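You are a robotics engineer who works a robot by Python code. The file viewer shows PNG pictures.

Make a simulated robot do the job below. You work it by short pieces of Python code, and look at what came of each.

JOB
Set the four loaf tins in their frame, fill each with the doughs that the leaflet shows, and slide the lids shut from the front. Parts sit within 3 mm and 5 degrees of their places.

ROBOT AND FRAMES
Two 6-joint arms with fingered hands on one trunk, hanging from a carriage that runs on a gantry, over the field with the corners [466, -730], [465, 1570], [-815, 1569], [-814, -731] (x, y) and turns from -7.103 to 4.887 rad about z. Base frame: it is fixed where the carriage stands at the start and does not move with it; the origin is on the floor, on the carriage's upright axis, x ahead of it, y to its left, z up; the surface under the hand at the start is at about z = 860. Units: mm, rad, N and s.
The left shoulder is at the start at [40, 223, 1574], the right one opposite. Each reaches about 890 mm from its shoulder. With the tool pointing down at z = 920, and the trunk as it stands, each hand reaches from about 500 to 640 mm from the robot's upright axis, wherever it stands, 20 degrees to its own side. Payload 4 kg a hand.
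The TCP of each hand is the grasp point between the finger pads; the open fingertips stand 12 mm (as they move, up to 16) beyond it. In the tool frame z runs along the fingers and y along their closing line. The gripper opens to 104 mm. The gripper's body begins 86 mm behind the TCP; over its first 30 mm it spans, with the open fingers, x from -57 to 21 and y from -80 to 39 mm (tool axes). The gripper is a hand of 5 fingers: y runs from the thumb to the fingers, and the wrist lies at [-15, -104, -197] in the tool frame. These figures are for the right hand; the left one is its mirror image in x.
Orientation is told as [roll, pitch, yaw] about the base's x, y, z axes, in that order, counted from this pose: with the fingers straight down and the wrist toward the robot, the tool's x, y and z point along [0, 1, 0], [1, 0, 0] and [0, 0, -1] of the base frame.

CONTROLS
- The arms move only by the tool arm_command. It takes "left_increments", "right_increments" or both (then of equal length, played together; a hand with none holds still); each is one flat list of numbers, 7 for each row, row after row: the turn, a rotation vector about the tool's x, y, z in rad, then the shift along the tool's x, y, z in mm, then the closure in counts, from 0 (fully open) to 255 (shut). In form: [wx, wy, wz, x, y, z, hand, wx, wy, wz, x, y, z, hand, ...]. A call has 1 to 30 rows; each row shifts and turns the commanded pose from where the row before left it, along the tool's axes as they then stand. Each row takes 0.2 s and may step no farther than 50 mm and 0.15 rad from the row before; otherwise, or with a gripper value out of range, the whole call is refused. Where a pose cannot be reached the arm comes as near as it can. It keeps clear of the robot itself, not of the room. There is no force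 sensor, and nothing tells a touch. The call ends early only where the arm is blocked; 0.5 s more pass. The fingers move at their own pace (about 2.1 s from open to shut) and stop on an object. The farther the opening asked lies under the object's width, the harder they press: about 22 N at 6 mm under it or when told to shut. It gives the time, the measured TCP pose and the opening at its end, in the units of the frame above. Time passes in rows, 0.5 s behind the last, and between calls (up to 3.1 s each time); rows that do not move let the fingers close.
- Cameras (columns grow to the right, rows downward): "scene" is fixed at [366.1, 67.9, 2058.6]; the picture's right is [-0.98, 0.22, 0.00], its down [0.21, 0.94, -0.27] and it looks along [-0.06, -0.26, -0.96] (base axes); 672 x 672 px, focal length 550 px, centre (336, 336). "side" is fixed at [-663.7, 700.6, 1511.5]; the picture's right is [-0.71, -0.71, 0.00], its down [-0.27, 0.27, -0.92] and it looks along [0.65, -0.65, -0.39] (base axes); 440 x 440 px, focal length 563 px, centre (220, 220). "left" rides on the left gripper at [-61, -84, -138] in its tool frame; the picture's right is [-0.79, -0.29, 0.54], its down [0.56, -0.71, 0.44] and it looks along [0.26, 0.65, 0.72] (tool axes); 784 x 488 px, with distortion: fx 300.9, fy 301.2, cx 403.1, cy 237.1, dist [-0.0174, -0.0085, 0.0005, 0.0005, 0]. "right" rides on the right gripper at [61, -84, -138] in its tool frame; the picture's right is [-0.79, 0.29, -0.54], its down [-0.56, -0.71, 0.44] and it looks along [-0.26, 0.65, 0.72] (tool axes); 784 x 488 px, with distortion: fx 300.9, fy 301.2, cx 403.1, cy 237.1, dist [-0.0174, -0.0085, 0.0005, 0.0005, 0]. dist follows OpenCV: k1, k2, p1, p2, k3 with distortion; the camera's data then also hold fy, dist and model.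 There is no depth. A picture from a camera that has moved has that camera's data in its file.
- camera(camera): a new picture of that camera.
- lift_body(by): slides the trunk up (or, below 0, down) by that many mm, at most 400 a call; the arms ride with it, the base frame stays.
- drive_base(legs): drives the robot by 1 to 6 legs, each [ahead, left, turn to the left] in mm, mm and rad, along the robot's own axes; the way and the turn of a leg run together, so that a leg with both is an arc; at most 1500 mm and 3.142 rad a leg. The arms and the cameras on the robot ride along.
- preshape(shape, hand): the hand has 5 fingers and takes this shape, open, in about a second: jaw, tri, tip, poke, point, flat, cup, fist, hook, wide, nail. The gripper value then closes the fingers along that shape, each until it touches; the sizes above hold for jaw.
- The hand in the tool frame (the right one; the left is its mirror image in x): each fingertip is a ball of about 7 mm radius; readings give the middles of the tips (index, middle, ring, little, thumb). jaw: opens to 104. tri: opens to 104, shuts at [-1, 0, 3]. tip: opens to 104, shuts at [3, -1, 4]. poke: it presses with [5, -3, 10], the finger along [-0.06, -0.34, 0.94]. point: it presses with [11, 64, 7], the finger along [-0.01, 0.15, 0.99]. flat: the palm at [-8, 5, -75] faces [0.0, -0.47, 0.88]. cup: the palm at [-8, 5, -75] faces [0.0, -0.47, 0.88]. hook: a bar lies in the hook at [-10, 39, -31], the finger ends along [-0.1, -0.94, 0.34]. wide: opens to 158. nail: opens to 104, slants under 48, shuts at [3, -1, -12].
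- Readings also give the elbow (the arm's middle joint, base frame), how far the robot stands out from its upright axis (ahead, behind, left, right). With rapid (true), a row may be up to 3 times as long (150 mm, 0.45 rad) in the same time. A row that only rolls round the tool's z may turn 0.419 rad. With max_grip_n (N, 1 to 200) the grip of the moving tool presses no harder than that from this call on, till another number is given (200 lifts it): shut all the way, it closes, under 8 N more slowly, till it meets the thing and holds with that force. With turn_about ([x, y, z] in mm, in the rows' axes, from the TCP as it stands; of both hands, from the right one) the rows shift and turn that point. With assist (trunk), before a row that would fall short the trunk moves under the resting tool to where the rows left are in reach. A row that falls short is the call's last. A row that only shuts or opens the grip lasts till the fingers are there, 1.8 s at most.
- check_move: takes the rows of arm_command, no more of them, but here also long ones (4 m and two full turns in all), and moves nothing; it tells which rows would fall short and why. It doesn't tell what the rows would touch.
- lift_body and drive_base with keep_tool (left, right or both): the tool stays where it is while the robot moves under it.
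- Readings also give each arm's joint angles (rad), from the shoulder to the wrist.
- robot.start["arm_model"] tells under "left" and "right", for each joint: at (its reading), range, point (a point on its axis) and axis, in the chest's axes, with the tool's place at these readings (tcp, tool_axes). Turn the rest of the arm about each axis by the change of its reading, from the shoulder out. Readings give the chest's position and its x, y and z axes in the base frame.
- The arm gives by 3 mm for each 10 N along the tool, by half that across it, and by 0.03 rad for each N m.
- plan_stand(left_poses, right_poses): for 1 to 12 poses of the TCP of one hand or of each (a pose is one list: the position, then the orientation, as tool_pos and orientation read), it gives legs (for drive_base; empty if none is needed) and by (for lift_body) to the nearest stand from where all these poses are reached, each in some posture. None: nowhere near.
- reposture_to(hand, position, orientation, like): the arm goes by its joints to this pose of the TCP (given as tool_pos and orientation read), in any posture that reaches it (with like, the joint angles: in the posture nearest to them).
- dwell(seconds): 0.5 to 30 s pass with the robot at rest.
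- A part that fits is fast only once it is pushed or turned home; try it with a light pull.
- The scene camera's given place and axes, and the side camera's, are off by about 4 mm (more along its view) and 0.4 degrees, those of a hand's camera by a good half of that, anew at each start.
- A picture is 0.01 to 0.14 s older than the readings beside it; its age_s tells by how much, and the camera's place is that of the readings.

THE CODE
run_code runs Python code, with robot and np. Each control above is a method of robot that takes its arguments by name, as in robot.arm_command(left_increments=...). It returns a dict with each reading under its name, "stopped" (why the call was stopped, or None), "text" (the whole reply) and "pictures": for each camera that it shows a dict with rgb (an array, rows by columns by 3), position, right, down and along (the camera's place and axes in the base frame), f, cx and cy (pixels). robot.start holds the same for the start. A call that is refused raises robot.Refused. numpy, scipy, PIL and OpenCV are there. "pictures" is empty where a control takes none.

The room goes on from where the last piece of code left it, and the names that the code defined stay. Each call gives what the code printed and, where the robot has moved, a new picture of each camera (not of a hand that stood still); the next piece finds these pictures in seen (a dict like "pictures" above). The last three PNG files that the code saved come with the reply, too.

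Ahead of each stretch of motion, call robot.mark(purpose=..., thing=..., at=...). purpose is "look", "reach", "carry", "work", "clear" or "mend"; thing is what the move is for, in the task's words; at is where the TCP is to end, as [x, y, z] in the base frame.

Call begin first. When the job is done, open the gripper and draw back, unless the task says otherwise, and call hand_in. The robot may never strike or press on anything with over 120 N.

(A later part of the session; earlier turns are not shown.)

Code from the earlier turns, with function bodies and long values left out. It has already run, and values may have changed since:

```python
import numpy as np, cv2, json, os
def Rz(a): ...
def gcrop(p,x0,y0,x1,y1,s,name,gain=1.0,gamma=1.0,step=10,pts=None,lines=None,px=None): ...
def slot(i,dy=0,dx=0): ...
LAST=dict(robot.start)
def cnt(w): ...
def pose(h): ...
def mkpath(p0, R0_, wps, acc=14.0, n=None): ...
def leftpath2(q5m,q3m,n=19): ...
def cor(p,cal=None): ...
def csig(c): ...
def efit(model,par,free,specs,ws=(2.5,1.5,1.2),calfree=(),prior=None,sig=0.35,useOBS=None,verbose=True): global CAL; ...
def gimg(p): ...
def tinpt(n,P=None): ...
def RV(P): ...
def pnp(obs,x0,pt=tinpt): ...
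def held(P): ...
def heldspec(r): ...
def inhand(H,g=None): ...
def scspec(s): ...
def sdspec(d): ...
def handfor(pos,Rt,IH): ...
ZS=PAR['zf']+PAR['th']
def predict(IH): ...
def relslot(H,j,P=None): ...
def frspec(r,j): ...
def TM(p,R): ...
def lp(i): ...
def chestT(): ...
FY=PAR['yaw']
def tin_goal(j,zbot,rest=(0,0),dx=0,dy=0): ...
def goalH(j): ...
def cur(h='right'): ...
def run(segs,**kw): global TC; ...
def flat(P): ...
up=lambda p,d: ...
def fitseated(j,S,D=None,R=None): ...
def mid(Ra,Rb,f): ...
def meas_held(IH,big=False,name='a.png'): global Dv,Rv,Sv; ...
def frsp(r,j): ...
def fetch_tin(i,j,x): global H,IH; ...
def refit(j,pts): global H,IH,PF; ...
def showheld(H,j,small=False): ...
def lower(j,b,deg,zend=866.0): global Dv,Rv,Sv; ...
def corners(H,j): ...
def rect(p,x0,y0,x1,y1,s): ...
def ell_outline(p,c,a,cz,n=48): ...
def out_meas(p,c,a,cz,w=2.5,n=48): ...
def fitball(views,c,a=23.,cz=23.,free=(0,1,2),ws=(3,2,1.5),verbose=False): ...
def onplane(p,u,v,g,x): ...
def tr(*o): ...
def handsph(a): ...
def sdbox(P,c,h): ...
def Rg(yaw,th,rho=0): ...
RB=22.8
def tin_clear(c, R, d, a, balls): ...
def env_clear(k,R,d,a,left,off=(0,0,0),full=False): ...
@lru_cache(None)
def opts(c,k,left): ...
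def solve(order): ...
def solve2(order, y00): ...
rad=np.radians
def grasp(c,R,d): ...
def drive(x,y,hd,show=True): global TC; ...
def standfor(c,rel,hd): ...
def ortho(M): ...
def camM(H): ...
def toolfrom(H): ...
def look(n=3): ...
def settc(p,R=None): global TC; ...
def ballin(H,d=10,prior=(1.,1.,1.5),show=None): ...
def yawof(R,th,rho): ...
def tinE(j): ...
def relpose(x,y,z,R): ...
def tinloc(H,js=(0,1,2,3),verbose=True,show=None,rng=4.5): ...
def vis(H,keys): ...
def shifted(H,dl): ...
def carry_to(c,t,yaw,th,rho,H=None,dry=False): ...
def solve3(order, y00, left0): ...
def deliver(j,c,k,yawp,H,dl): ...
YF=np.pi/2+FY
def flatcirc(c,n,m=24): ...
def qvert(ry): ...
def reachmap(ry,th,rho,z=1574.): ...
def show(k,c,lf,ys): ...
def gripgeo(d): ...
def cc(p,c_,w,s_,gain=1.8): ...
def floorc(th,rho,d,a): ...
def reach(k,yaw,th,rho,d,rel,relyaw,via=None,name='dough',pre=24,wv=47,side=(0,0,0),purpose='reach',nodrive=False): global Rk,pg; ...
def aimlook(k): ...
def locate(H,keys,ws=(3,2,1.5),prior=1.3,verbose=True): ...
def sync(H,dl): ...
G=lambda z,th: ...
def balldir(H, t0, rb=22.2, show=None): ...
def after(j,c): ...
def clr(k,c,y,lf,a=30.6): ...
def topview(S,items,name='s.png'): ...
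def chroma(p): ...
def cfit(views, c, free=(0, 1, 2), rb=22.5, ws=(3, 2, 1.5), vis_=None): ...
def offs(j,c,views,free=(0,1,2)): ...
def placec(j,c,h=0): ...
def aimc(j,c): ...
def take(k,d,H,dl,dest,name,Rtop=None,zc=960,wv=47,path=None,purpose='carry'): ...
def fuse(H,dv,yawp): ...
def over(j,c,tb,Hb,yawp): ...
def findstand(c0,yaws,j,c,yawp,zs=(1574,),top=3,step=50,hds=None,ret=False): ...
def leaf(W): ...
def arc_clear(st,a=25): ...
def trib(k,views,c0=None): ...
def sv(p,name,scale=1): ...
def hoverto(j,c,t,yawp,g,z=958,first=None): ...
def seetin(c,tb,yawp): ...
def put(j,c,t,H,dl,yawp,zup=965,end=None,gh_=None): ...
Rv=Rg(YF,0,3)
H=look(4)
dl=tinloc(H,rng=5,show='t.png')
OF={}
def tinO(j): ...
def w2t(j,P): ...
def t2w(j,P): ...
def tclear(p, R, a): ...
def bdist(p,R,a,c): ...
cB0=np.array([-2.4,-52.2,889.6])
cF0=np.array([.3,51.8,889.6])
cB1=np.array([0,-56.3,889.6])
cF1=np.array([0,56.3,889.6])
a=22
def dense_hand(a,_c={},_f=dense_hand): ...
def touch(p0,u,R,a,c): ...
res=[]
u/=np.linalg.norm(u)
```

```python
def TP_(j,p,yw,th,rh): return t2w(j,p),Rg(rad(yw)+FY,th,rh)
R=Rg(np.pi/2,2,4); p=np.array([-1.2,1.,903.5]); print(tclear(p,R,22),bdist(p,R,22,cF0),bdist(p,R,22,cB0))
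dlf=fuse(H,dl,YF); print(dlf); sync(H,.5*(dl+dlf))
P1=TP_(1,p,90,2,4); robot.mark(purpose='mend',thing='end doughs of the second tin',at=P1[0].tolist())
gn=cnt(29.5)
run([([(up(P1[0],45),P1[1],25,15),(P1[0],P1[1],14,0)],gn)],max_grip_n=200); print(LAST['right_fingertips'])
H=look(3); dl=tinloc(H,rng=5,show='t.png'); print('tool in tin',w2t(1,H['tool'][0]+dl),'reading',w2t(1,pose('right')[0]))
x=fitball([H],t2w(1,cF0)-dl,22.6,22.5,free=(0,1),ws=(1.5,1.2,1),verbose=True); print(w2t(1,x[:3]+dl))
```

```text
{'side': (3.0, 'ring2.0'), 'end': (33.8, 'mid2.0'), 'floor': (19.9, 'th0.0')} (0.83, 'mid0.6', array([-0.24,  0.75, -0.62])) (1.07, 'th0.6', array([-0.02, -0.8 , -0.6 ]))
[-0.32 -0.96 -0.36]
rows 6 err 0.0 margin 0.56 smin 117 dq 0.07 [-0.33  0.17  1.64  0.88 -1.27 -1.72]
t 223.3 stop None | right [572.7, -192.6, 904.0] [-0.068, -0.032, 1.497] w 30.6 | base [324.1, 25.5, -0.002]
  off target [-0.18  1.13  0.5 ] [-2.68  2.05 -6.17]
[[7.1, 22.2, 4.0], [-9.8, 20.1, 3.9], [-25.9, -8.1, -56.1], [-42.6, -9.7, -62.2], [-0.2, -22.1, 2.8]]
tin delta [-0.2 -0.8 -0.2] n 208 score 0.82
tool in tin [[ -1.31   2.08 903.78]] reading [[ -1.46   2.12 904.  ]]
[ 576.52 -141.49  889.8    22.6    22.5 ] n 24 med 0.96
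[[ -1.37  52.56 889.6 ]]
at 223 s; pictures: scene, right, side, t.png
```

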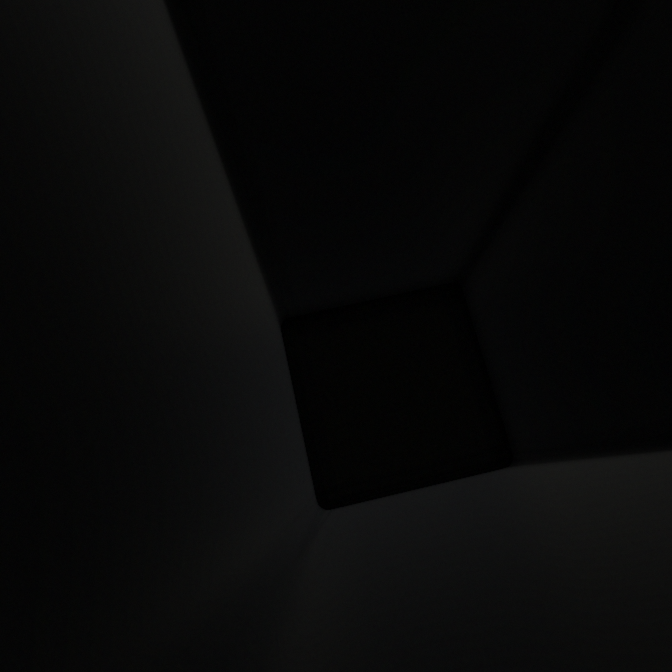

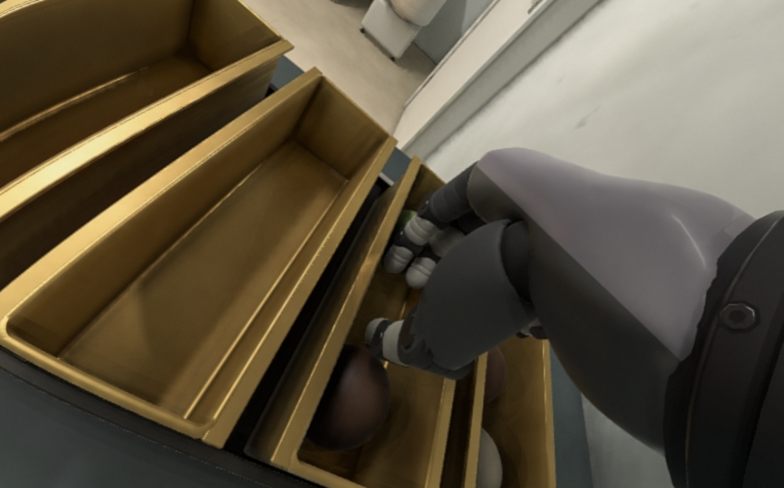

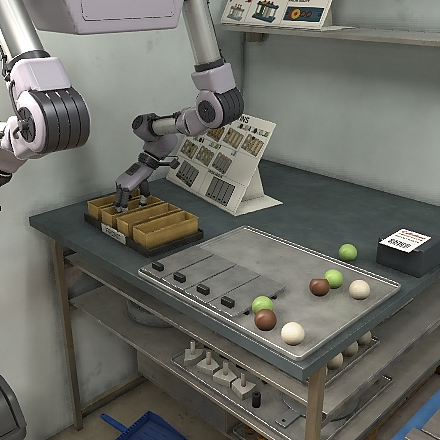

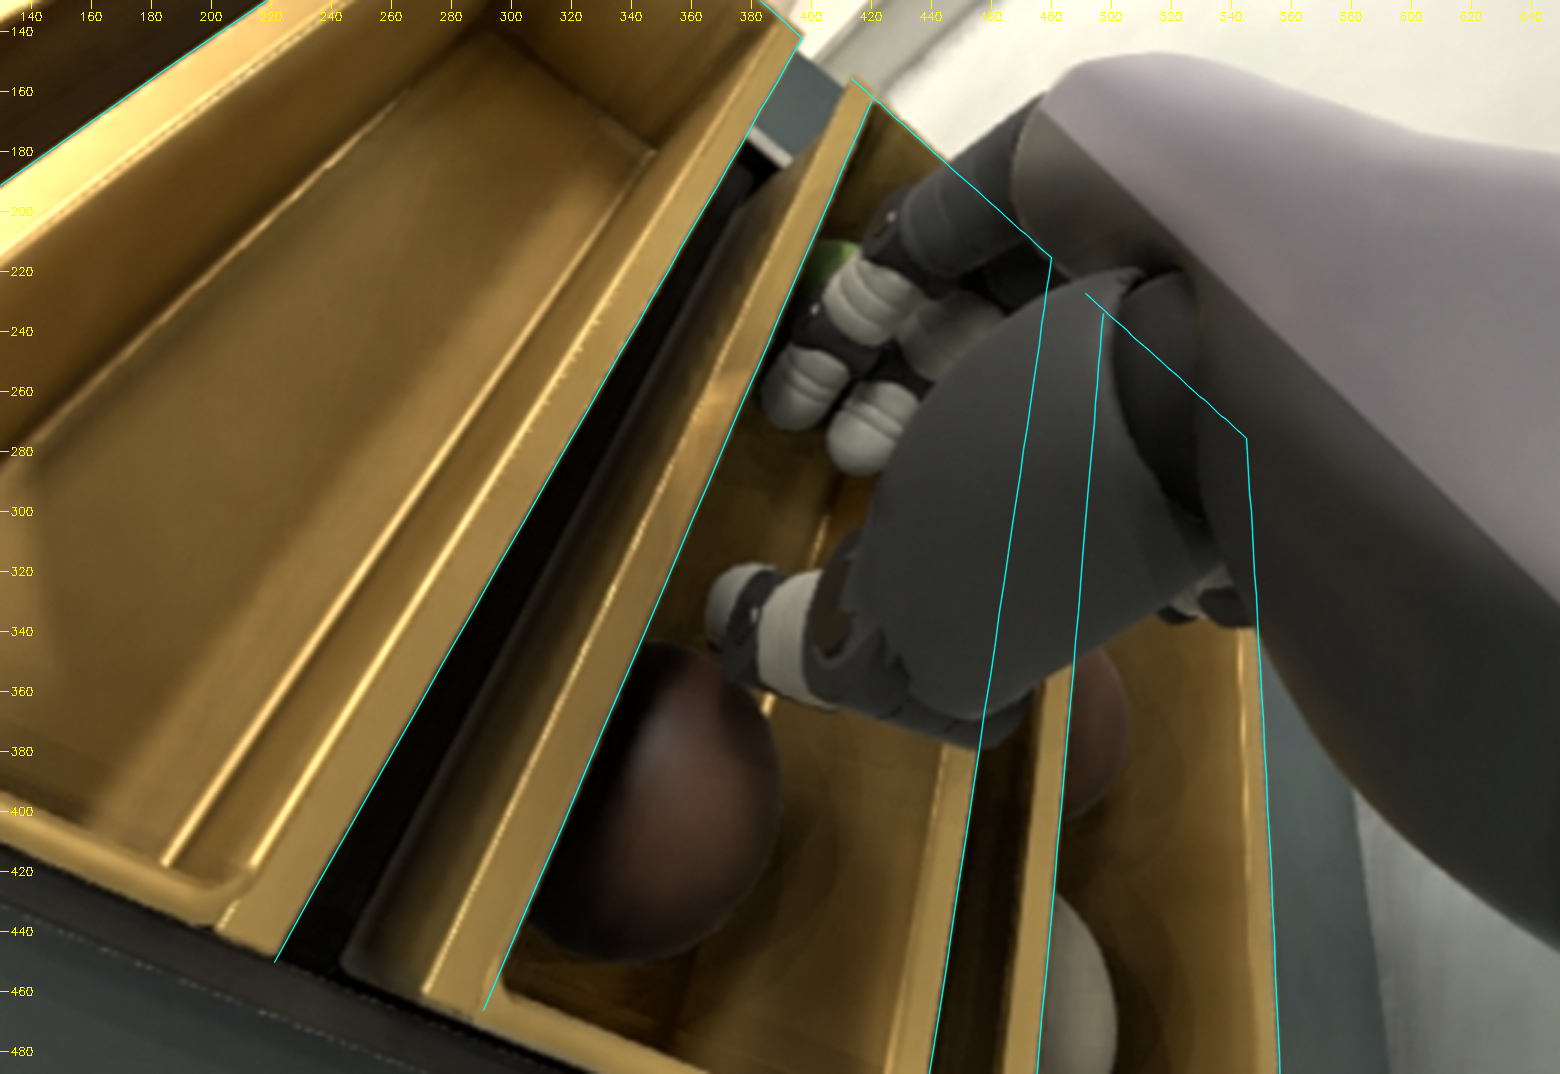

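```python
sync(H,dl); H0n=H
def dough_in(j,H,dl,c0):
    x=fitball([H],t2w(j,c0)-dl,22.6,22.5,free=(0,1),ws=(1.5,1.2,1)); return w2t(j,x[:3]+dl)[0]
print('B before',dough_in(1,H,dl,cB0))
run([([(*TP_(1,[-1.2,8.8,903.6],90,5,5),4,0)],gn)]); print(LAST['right_fingertips'])
H1n=look(2); d1=tinloc(H1n,rng=4); print('tool in tin',w2t(1,H1n['tool'][0]+d1))
run([([(*TP_(1,[-2.4,-1.5,904],81,-2,7),8,2),(*TP_(1,[-0.2,-7.6,904],80,-3,7),4,0)],gn)]); print(LAST['right_fingertips'])
H=look(3); dl=tinloc(H,rng=4,show='t.png'); print('tool in tin',w2t(1,H['tool'][0]+dl),'reading',w2t(1,pose('right')[0]))
print('B now',dough_in(1,H,dl,cB1), dough_in(1,H,dl,.5*(cB0+cB1)))
gcrop(cor(H),280,170,480,470,4,'h.png',pts=np.vstack([ell_outline(H,t2w(1,c)-dl,22.7,22.6,24)[0] for c in (cB1,cF1)]),step=20,gain=2.5)
```

```text
B before [ -2.73 -51.74 889.6 ]
rows 5 err 0.0 margin 0.57 smin 122 dq 0.02 [-0.33  0.18  1.63  0.95 -1.26 -1.76]
t 224.5 stop None | right [573.3, -187.1, 904.0] [-0.084, -0.083, 1.508] w 30.6 | base [324.1, 25.5, -0.002]
  off target [-0.12 -1.15  0.4 ] [-3.7   3.82 -0.12]
[[7.1, 22.2, 4.0], [-9.8, 20.1, 3.9], [-25.9, -8.1, -56.1], [-42.6, -9.7, -62.2], [-0.2, -22.1, 2.8]]
tin delta [-1.4 -0.1 -0.8] n 211 score 0.83
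tool in tin [[ -1.57   9.15 903.84]]
rows 11 err 0.0 margin 0.53 smin 121 dq 0.02 [-0.41  0.13  1.72  0.73 -1.11 -1.57]
t 227.0 stop None | right [573.6, -202.8, 905.0] [-0.12, 0.046, 1.32] w 30.8 | base [324.1, 25.5, -0.002]
  off target [ 0.32 -0.42  1.  ] [6.36 0.78 0.01]
[[7.1, 22.2, 4.0], [-9.7, 22.4, 4.3], [-25.9, -8.1, -56.1], [-42.6, -9.7, -62.2], [-0.2, -22.1, 2.8]]
tin delta [-0.8 -1.   0.8] n 240 score 0.77
tool in tin [[  0.02  -7.71 904.46]] reading [[  0.15  -8.   905.  ]]
B now [  0.99 -55.74 889.6 ] [ -0.83 -54.86 889.6 ]
at 227 s; pictures: scene, right, side, t.png, h.png
```

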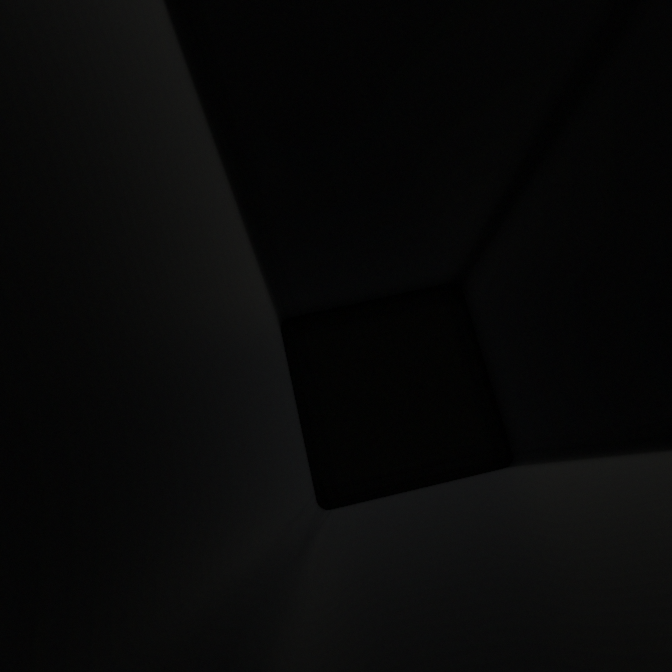

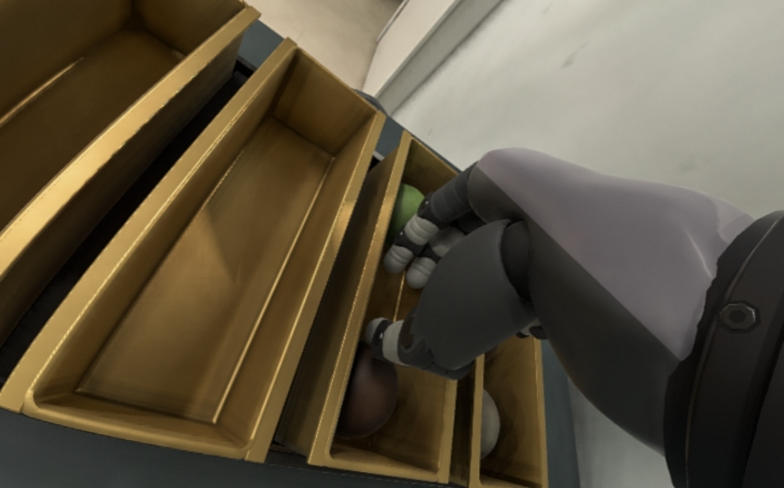

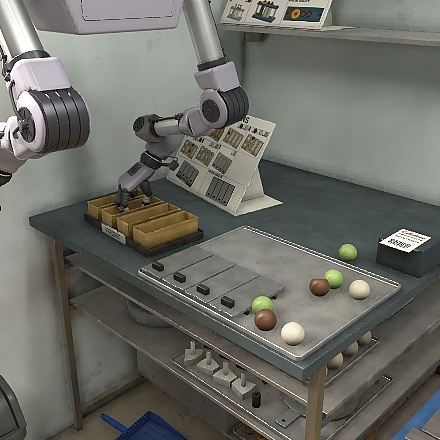

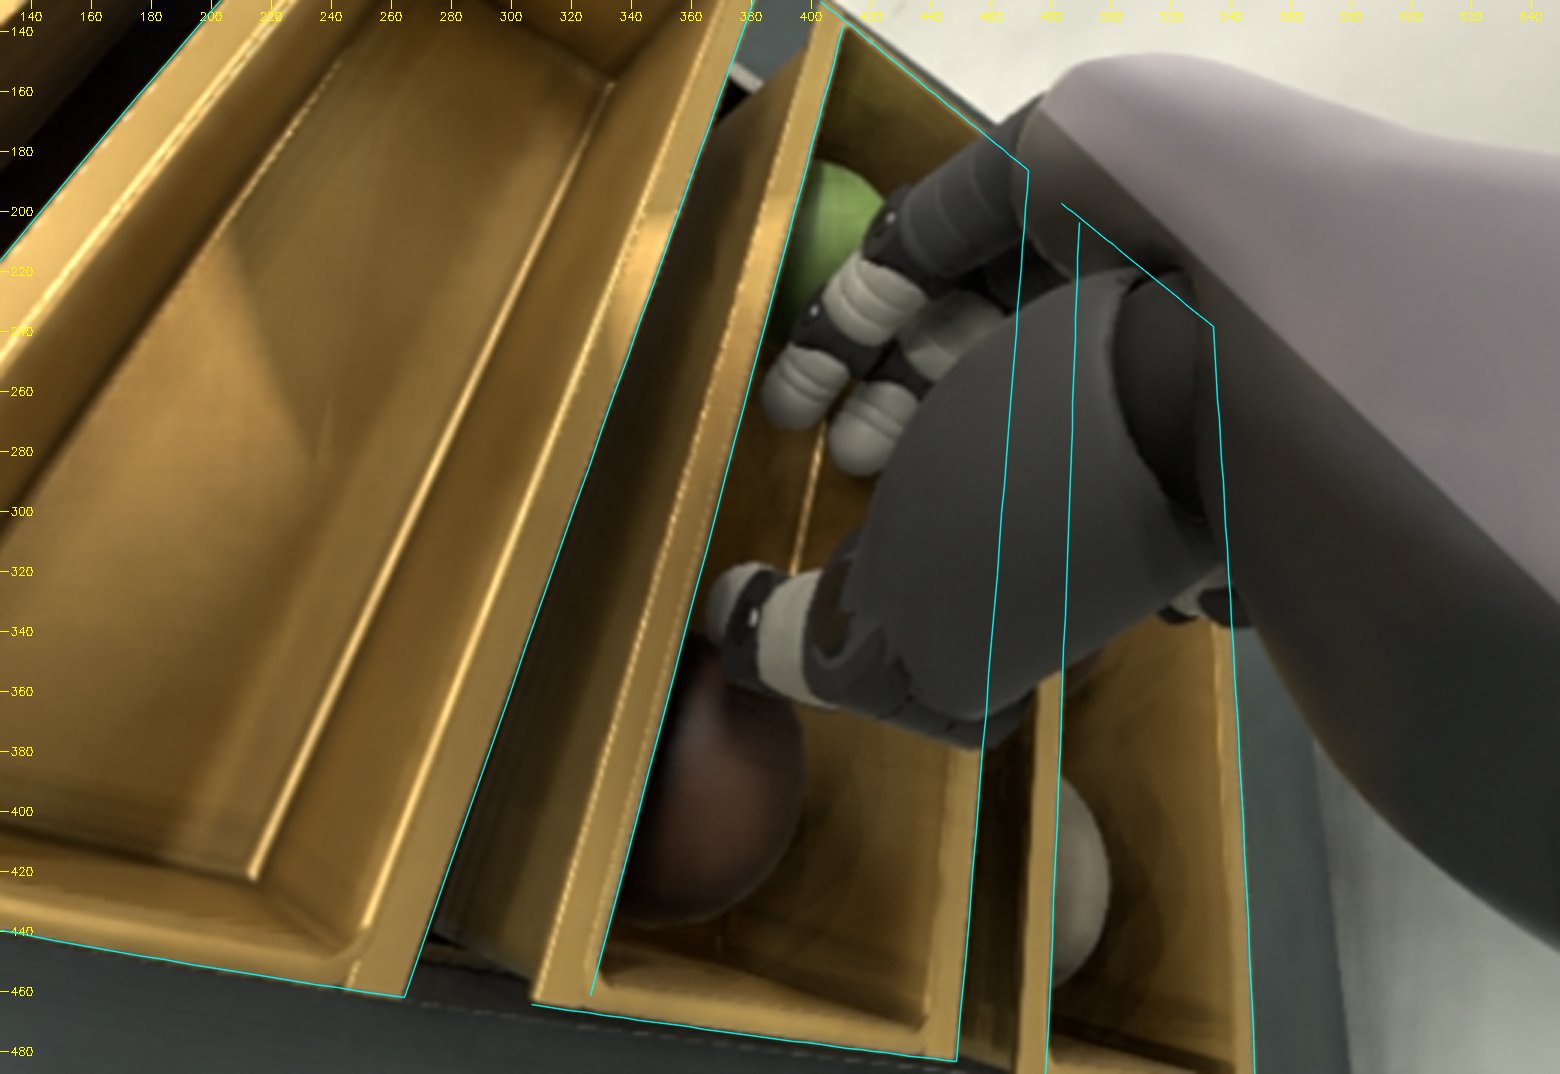

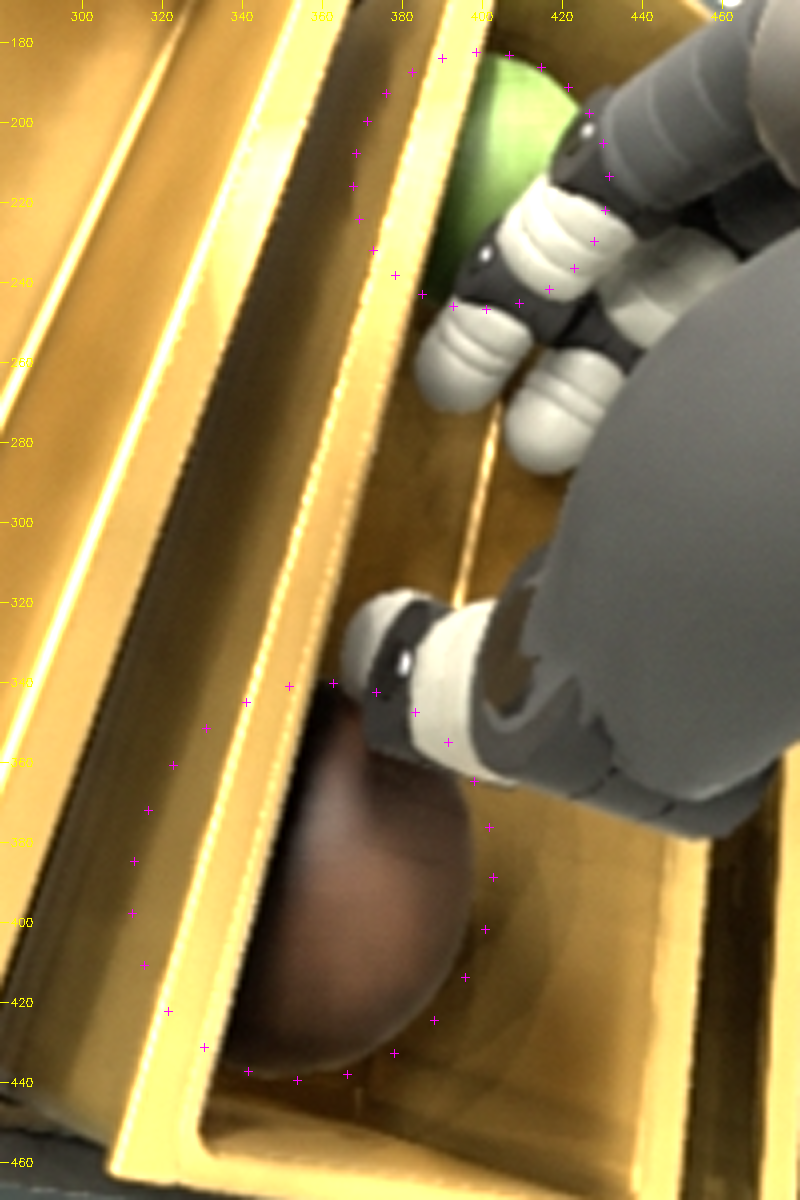

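```python
for g0 in ([-2.7,-56,889.6],[-2,-55,889.6],[-3.5,-56,889.6]): print(dough_in(1,H,dl,np.array(g0)))
cB=dough_in(1,H,dl,np.array([-2.7,-56,889.6]))
print('F',dough_in(1,H,dl,cF1))
gcrop(cor(H),300,320,420,460,7,'h.png',pts=ell_outline(H,t2w(1,cB)-dl,22.7,22.6,24)[0],step=20,gain=2.5)
from scipy.optimize import differential_evolution
def tmin(p,R,a):
    S,nm=dense_hand(a); P=p+S[:,:3]@R.T-[0,0,ZS+3]; r=S[:,3]
    v=[np.minimum(sdbox(P,[s*27+k*80,0,-29],[1,86.5,29]),sdbox(P,[s*30+k*80,0,-1],[3,86.5,1])) for s in(1,-1) for k in(-1,0,1)]+[sdbox(P,[k*80,s*85.5,-29],[28,1,29]) for s in(1,-1) for k in(-1,0,1)]
    return (np.min(v,0)-r).min()
def mk(y,a):
    yw,th_,rh,az,el=y; R=Rg(rad(yw),th_,rh); n=np.array([np.cos(rad(el))*np.cos(rad(az)),-np.cos(rad(el))*np.sin(rad(az)),-np.sin(rad(el))])
    return cB-30.3*n-R@[-.3,-a,3.2],R,n
for a_ in (22,15):
    def cost(y):
        p,R,n=mk(y,a_); b=bdist(p,R,a_,cB); c=min(tmin(p,R,a_),tmin(p+[3.5,0,0],R,a_))
        return -n[0]+.3*max(0,1.8-c)+.5*max(0,-.2-b[0])+.3*max(0,1-bdist(p,R,a_,cF1)[0])
    o=differential_evolution(cost,[(30,130),(-30,30),(-25,25),(0,90),(0,70)],seed=1,maxiter=35,popsize=12,polish=False)
    p,R,n=mk(o.x,a_); print(a_,o.x.round(1),p.round(1),n.round(2),tclear(p,R,a_),tclear(p+[3.5,0,0],R,a_)['side'],bdist(p,R,a_,cB))
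```

```text
[ -2.77 -56.69 889.6 ]
[ -2.74 -56.61 889.6 ]
[ -2.75 -56.62 889.6 ]
F [  0.51  55.8  889.6 ]
22 [ 85.3  22.5 -23.4  28.9  58.3] [-10.9 -30.3 925.9] [ 0.46 -0.25 -0.85] {'side': (1.8, 'th0.0'), 'end': (4.5, 'th1.4'), 'floor': (35.8, 'th0.0')} (5.3, 'th0.0') (0.53, 'th0.0', array([ 0.47, -0.25, -0.85]))
15 [ 77.1   2.5 -24.9  10.8  62. ] [-12.1 -39.9 920. ] [ 0.46 -0.09 -0.88] {'side': (1.8, 'th0.0'), 'end': (6.2, 'th1.2'), 'floor': (33.7, 'mid0.0')} (2.2, 'lit2.0') (0.54, 'th0.0', array([ 0.47, -0.09, -0.88]))
at 227 s; pictures: h.png
```

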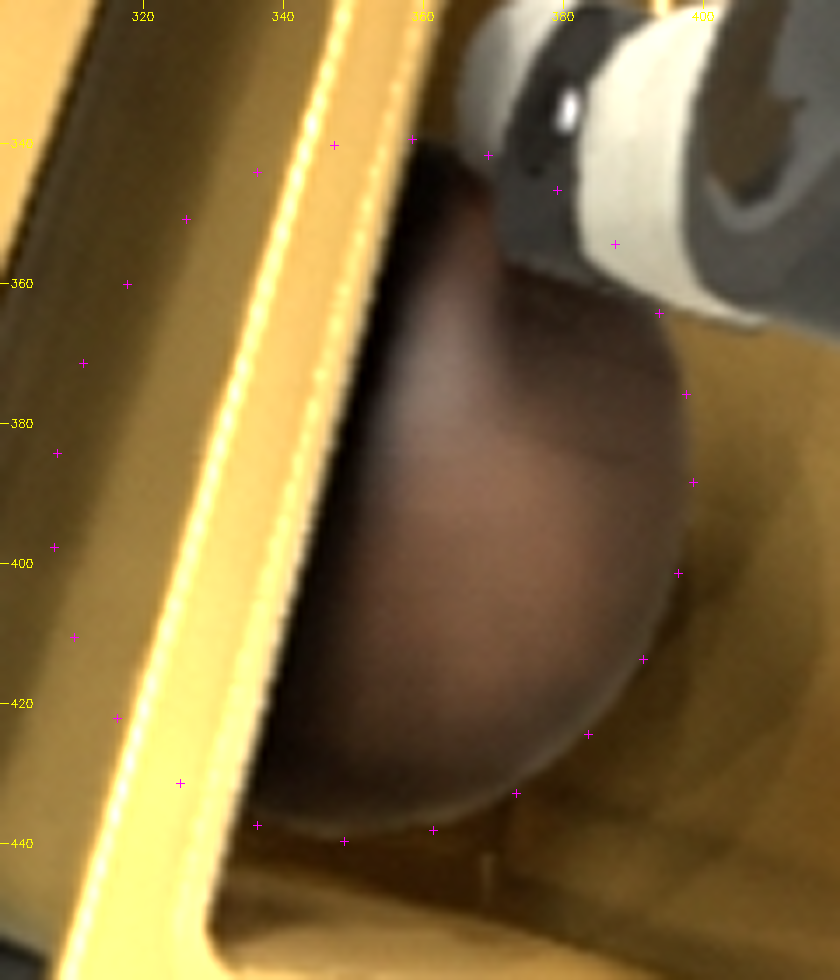

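```python
SOL={}
for el in (25,35,45,55):
    a_=22
    def cost(y):
        p,R,n=mk([*y,el],a_); b=bdist(p,R,a_,cB); c=min(tmin(p,R,a_),tmin(p+[4.5,0,0],R,a_))
        return -n[0]+.3*max(0,1.3-c)+.5*max(0,-.2-b[0])+.3*max(0,1-bdist(p,R,a_,cF1)[0])+1e-4*(abs(y[0]-80)+abs(y[1])+abs(y[2]))
    o=differential_evolution(cost,[(30,130),(-30,30),(-25,25),(0,90)],seed=1,maxiter=40,popsize=12,polish=False)
    p,R,n=mk([*o.x,el],a_); SOL[el]=(o.x,p,R,n); print(el,o.x.round(1),p.round(1),n.round(2),tclear(p,R,a_),tclear(p+[4.5,0,0],R,a_)['side'],bdist(p,R,a_,cB))
```

```text
25 [82.7  3.5 -7.1 63.1] [-12.2 -10.6 906.9] [ 0.41 -0.81 -0.42] {'side': (1.3, 'th1.0'), 'end': (26.7, 'th1.7'), 'floor': (22.8, 'th0.0')} (1.3, 'ring2.0') (-0.19, 'th0.3', array([ 0.4 , -0.7 , -0.59]))
35 [ 79.8   7.4 -18.6  54.4] [-11.8 -15.7 912.8] [ 0.48 -0.67 -0.57] {'side': (1.3, 'th0.0'), 'end': (19.8, 'th1.6'), 'floor': (27.4, 'th0.0')} (1.9, 'ring2.0') (0.1, 'th0.2', array([ 0.45, -0.57, -0.69]))
45 [ 78.7   8.4 -20.4  47.6] [-11.1 -20.4 917.1] [ 0.48 -0.52 -0.71] {'side': (1.3, 'th0.0'), 'end': (16.7, 'th1.5'), 'floor': (31.4, 'th0.0')} (3.0, 'mid1.2') (0.53, 'th0.0', array([ 0.48, -0.52, -0.71]))
55 [ 79.8   1.9 -18.1  33.8] [-12.4 -25.7 918.2] [ 0.48 -0.32 -0.82] {'side': (1.3, 'th0.0'), 'end': (16.6, 'th1.2'), 'floor': (32.9, 'mid0.0')} (5.2, 'mid1.4') (0.53, 'th0.0', array([ 0.48, -0.32, -0.82]))
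at 227 s; pictures: none, as the robot has not moved
```

```python
sync(H,dl)
y=[79.5,5,-18,42]; p,R,n=mk([*y,50],22); p=p+[.4,0,-.7]; print(p,n,tclear(p,R,22),bdist(p,R,22,cB))
W=[(*TP_(1,[-2,-7,912],80,0,0),12,4),(*TP_(1,p+[1.5,5,5],*y[:3]),14,3),(*TP_(1,p,*y[:3]),5,0)]
for q,Q in mkpath(*cur(),W): 
    qt=w2t(1,q)[0]; Qt=Rz(-FY)@Q; print(round(tmin(qt,Qt,22),1),bdist(qt,Qt,22,cB)[0],end=' | ')
robot.mark(purpose='mend',thing='brown dough in the second tin',at=t2w(1,p+[5,0,0]).tolist())
run([(W,gn)]); print(LAST['right_fingertips'])
H=look(3); dl=tinloc(H,rng=4,show='t.png'); print('tool in tin',w2t(1,H['tool'][0]+dl),'reading',w2t(1,pose('right')[0]))
print('B now',dough_in(1,H,dl,cB))
gcrop(cor(H),260,240,460,440,5,'h.png',pts=ell_outline(H,t2w(1,cB)-dl,22.7,22.6,24)[0],step=20,gain=2.5)
```

```text
[-11.63 -22.62 917.06] [ 0.48 -0.43 -0.77] {'side': (1.7, 'th0.0'), 'end': (17.3, 'th1.4'), 'floor': (32.5, 'th0.0')} (-0.2, 'th0.0', array([ 0.48, -0.44, -0.76]))
3.4 0.81 | 3.4 1.93 | 3.6 3.09 | 3.9 4.02 | 4.4 3.77 | 5.0 3.63 | 5.5 3.62 | 6.1 3.76 | 5.5 4.03 | 4.8 4.44 | 4.0 4.98 | 2.6 3.14 | 1.7 -0.2 | rows 13 err 0.0 margin 0.54 smin 120 dq 0.03 [-0.21  0.28  1.51  1.08 -1.45 -1.38]
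t 230.1 stop None | right [561.0, -217.1, 918.8] [0.312, -0.082, 1.294] w 31.5 | base [324.1, 25.5, -0.002]
  off target [ 0.18 -0.54  1.74] [-1.85 -2.87  3.22]
[[7.1, 22.2, 4.0], [-9.7, 22.4, 4.3], [-25.9, -8.1, -56.1], [-42.6, -9.7, -62.2], [1.4, -22.1, 2.9]]
tin delta [-1.7  0.6 -0.1] n 309 score 0.68
tool in tin [[-11.15 -23.1  918.35]] reading [[-11.42 -23.14 918.8 ]]
B now [ -2.85 -55.84 889.6 ]
at 230 s; pictures: scene, right, side, t.png, h.png
```

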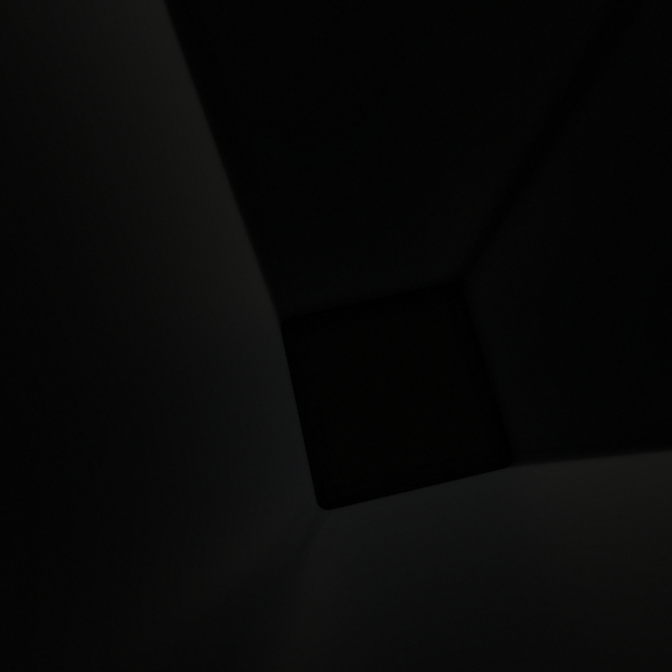

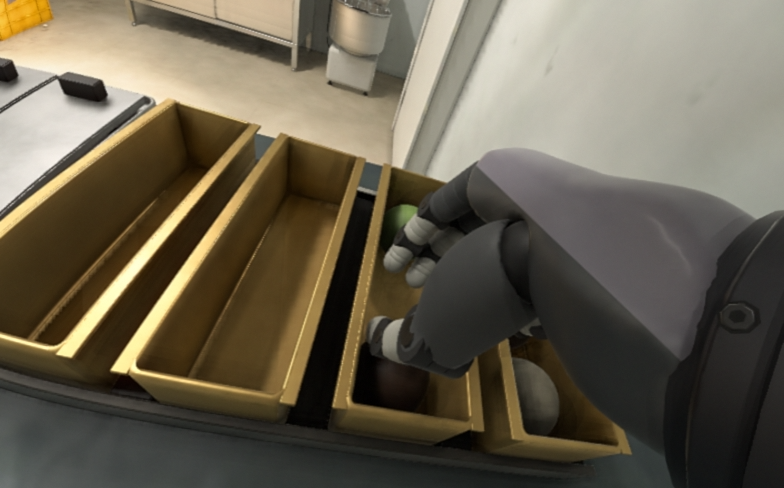

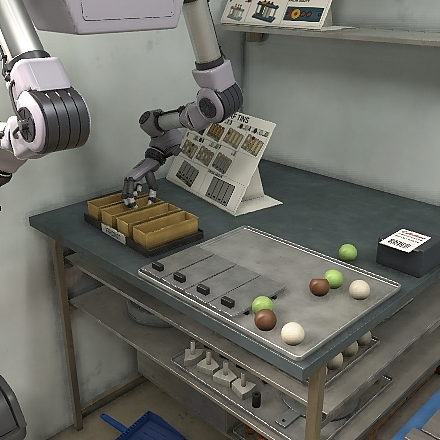

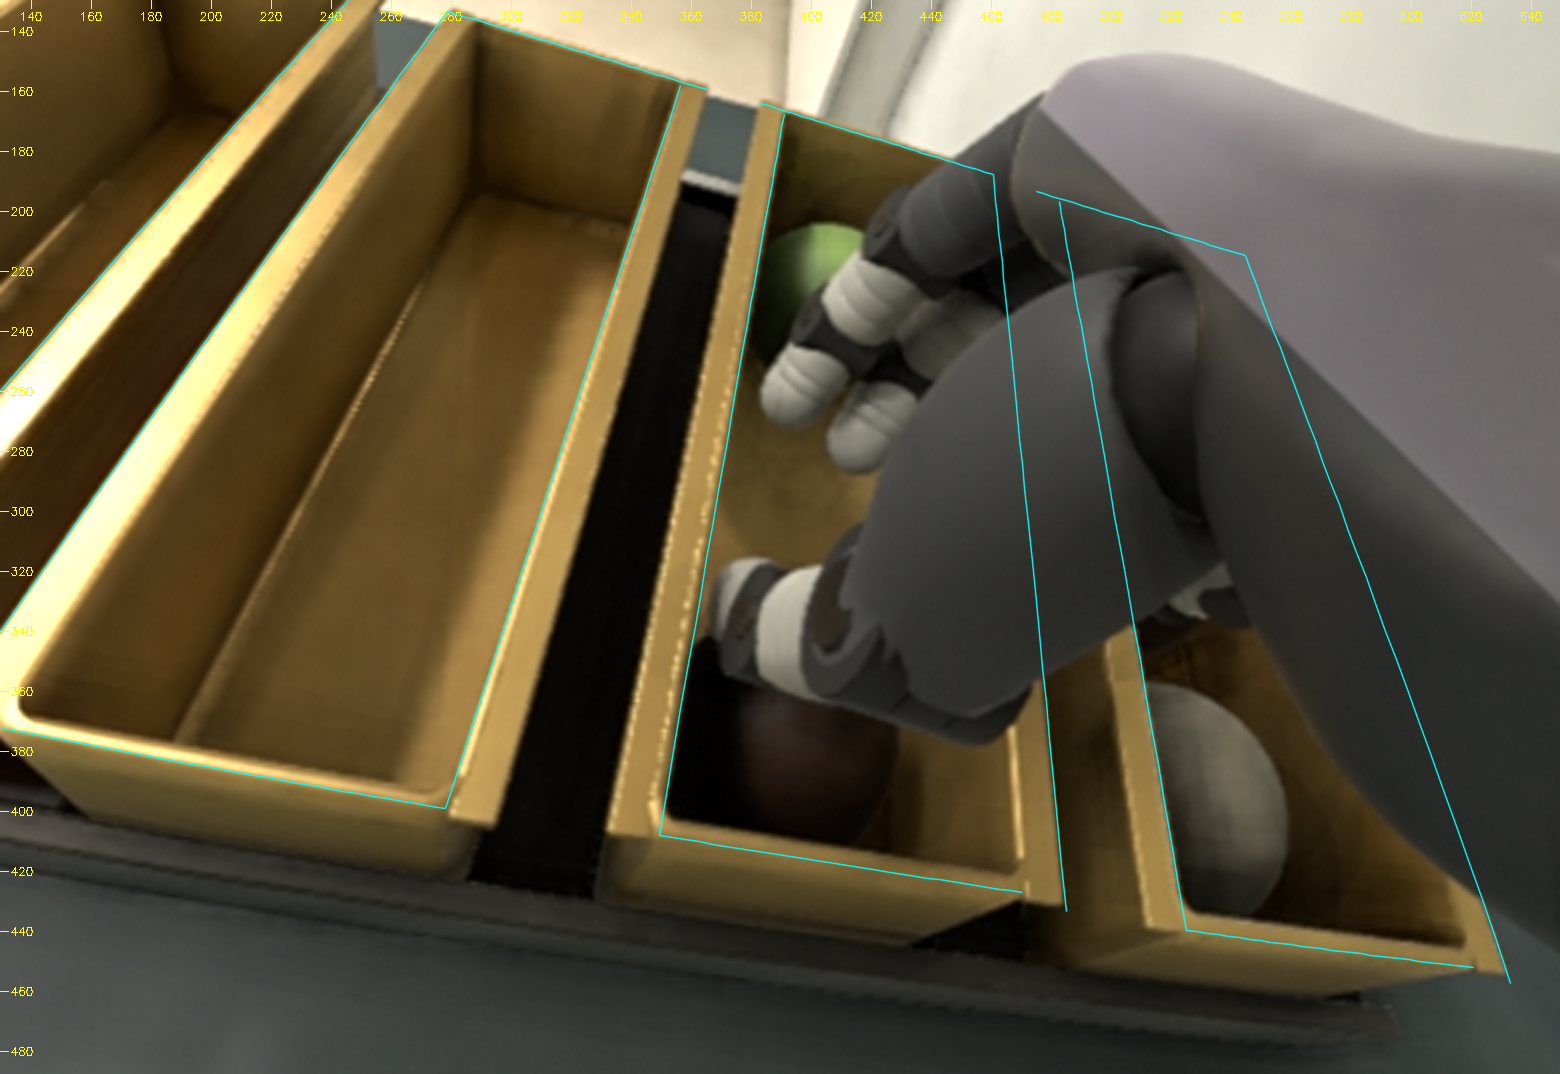

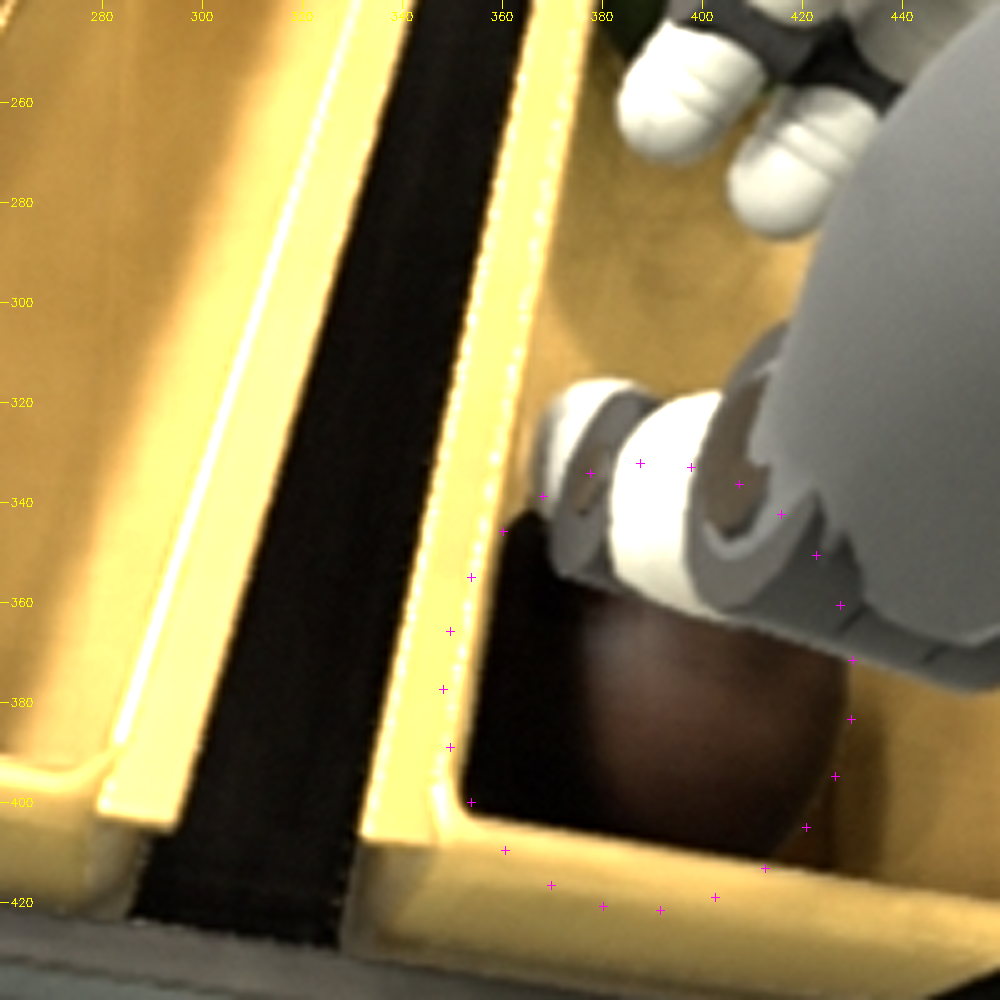

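```python
p,R=cur(); Hs=H; dls=dl
run([([(p+Rz(FY)@[5.5,.7,-.3],R,2.5,0)],gn)]); print(LAST['right_fingertips'])
H=look(3); dl=tinloc(H,rng=4); print('tool in tin',w2t(1,H['tool'][0]+dl),'reading',w2t(1,pose('right')[0]))
print('B now',dough_in(1,H,dl,cB),dough_in(1,H,dl,cB+[2,0,0]))
gcrop(cor(H),260,240,460,440,5,'h.png',pts=ell_outline(H,t2w(1,cB)-dl,22.7,22.6,24)[0],step=20,gain=2.5)
```

```text
rows 3 err 0.0 margin 0.56 smin 119 dq 0.01 [-0.2   0.28  1.49  1.07 -1.45 -1.38]
t 231.2 stop None | right [565.9, -217.2, 917.3] [0.312, -0.082, 1.294] w 30.0 | base [324.1, 25.5, -0.002]
  off target [-0.45 -0.95  0.54] [-1.85 -2.87  3.22]
[[7.1, 22.2, 4.0], [-9.7, 22.4, 4.3], [-25.9, -8.1, -56.1], [-42.6, -9.7, -62.2], [-0.2, -23.8, 2.6]]
tin delta [-1.5 -2.5  1.9] n 310 score 0.67
tool in tin [[ -6.71 -23.87 917.83]] reading [[ -6.52 -22.9  917.3 ]]
B now [ -1.79 -56.01 889.6 ] [ -1.85 -56.04 889.6 ]
at 231 s; pictures: scene, right, side, h.png
```

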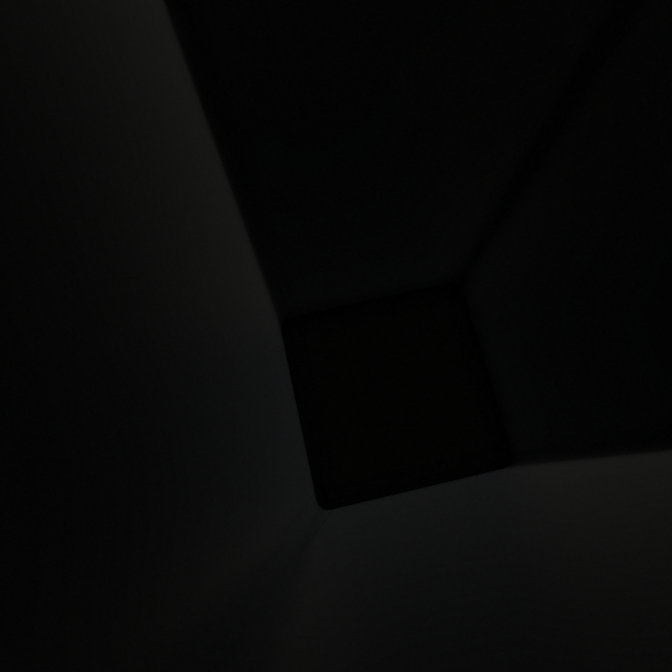

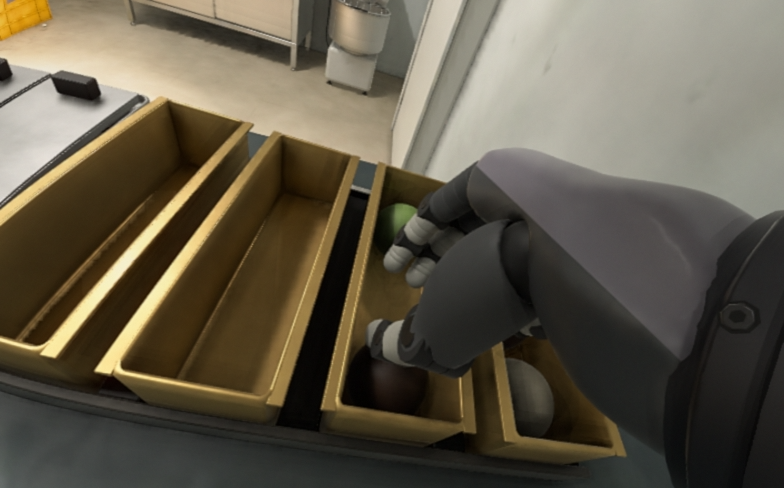

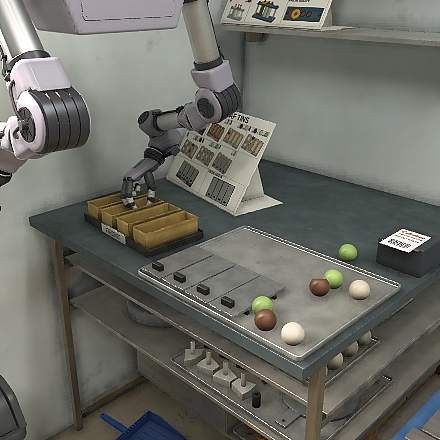

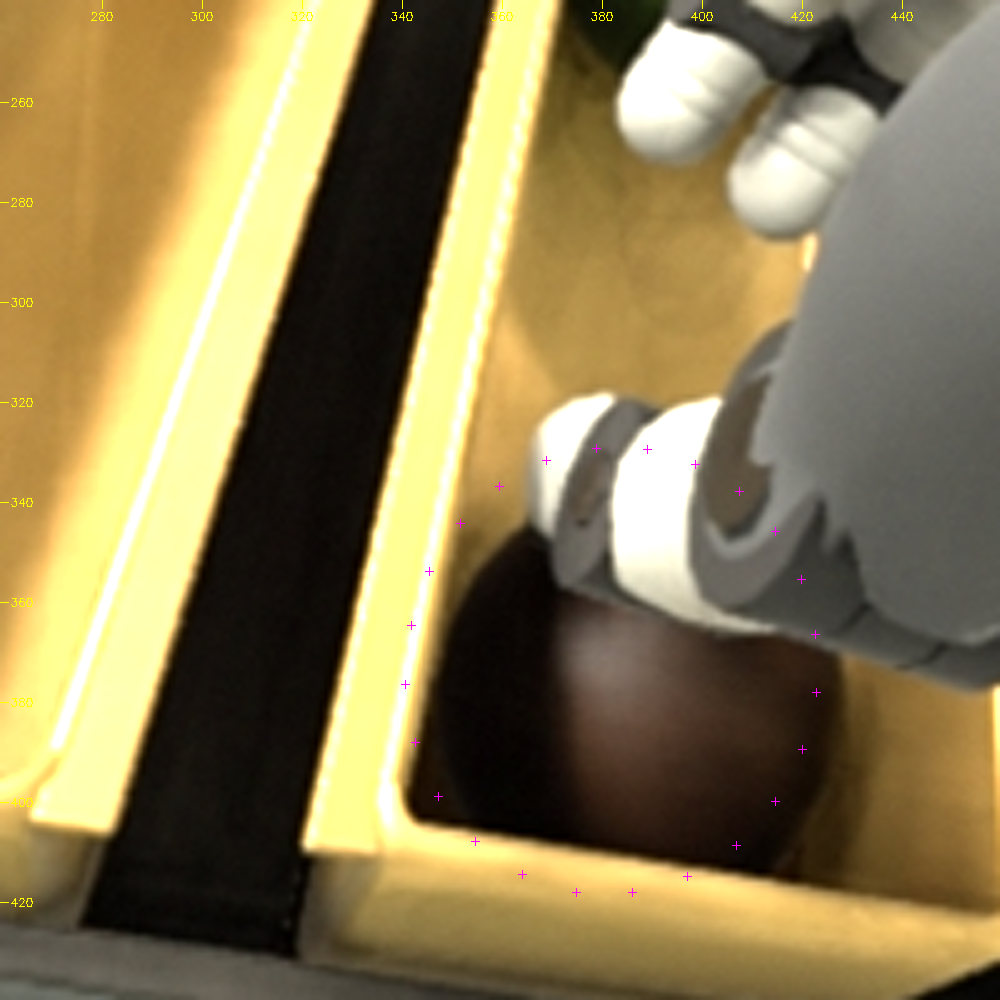

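```python
print('B pressed',dough_in(1,H,dl,np.array([.3,-58.5,889.6])))
p,R=cur(); pe=np.r_[slot(1,20,0),975]; robot.mark(purpose='clear',thing='brown dough',at=pe.tolist())
run([([(p+Rz(FY)@[0,3,9],R,10,4),(t2w(1,[-3,-5,948]),Rg(YF,0,-3),30,15),(pe,Rv,35,0)],gn)])
H=look(4); dl=tinloc(H,rng=4)
def best_in(j,H,dl,c0,span=(-3,0,3)):
    X=np.array([dough_in(j,H,dl,c0+[i,k,0]) for i in span for k in span]); D=np.linalg.norm(X[:,None]-X[None],axis=2); i=(D<.7).sum(1).argmax(); return X[D[i]<.7].mean(0),int((D[i]<.7).sum())
o=[best_in(1,H,dl,c) for c in (cB1,cF1)]; print(o)
gcrop(cor(H),200,200,420,488,5,'h.png',pts=np.vstack([ell_outline(H,t2w(1,c[0])-dl,22.7,22.6,24)[0] for c in o]),step=20,gain=2)
```

```text
B pressed [  0.75 -58.05 889.6 ]
rows 7 err 0.0 margin 0.52 smin 115 dq 0.10 [-0.39  0.12  1.94  0.75 -1.44 -1.53]
t 233.2 stop None | right [574.1, -174.9, 976.5] [-0.053, 0.004, 1.501] w 29.8 | base [324.1, 25.5, -0.002]
  off target [ 0.1  -0.74  1.5 ] [-4.03 -0.36  0.2 ]
tin delta [-1.4 -1.9  0.1] n 283 score 0.76
[(array([  1.43, -57.59, 889.6 ]), 3), (array([ -1.6 ,  54.65, 889.6 ]), 4)]
at 233 s; pictures: scene, right, side, h.png
```

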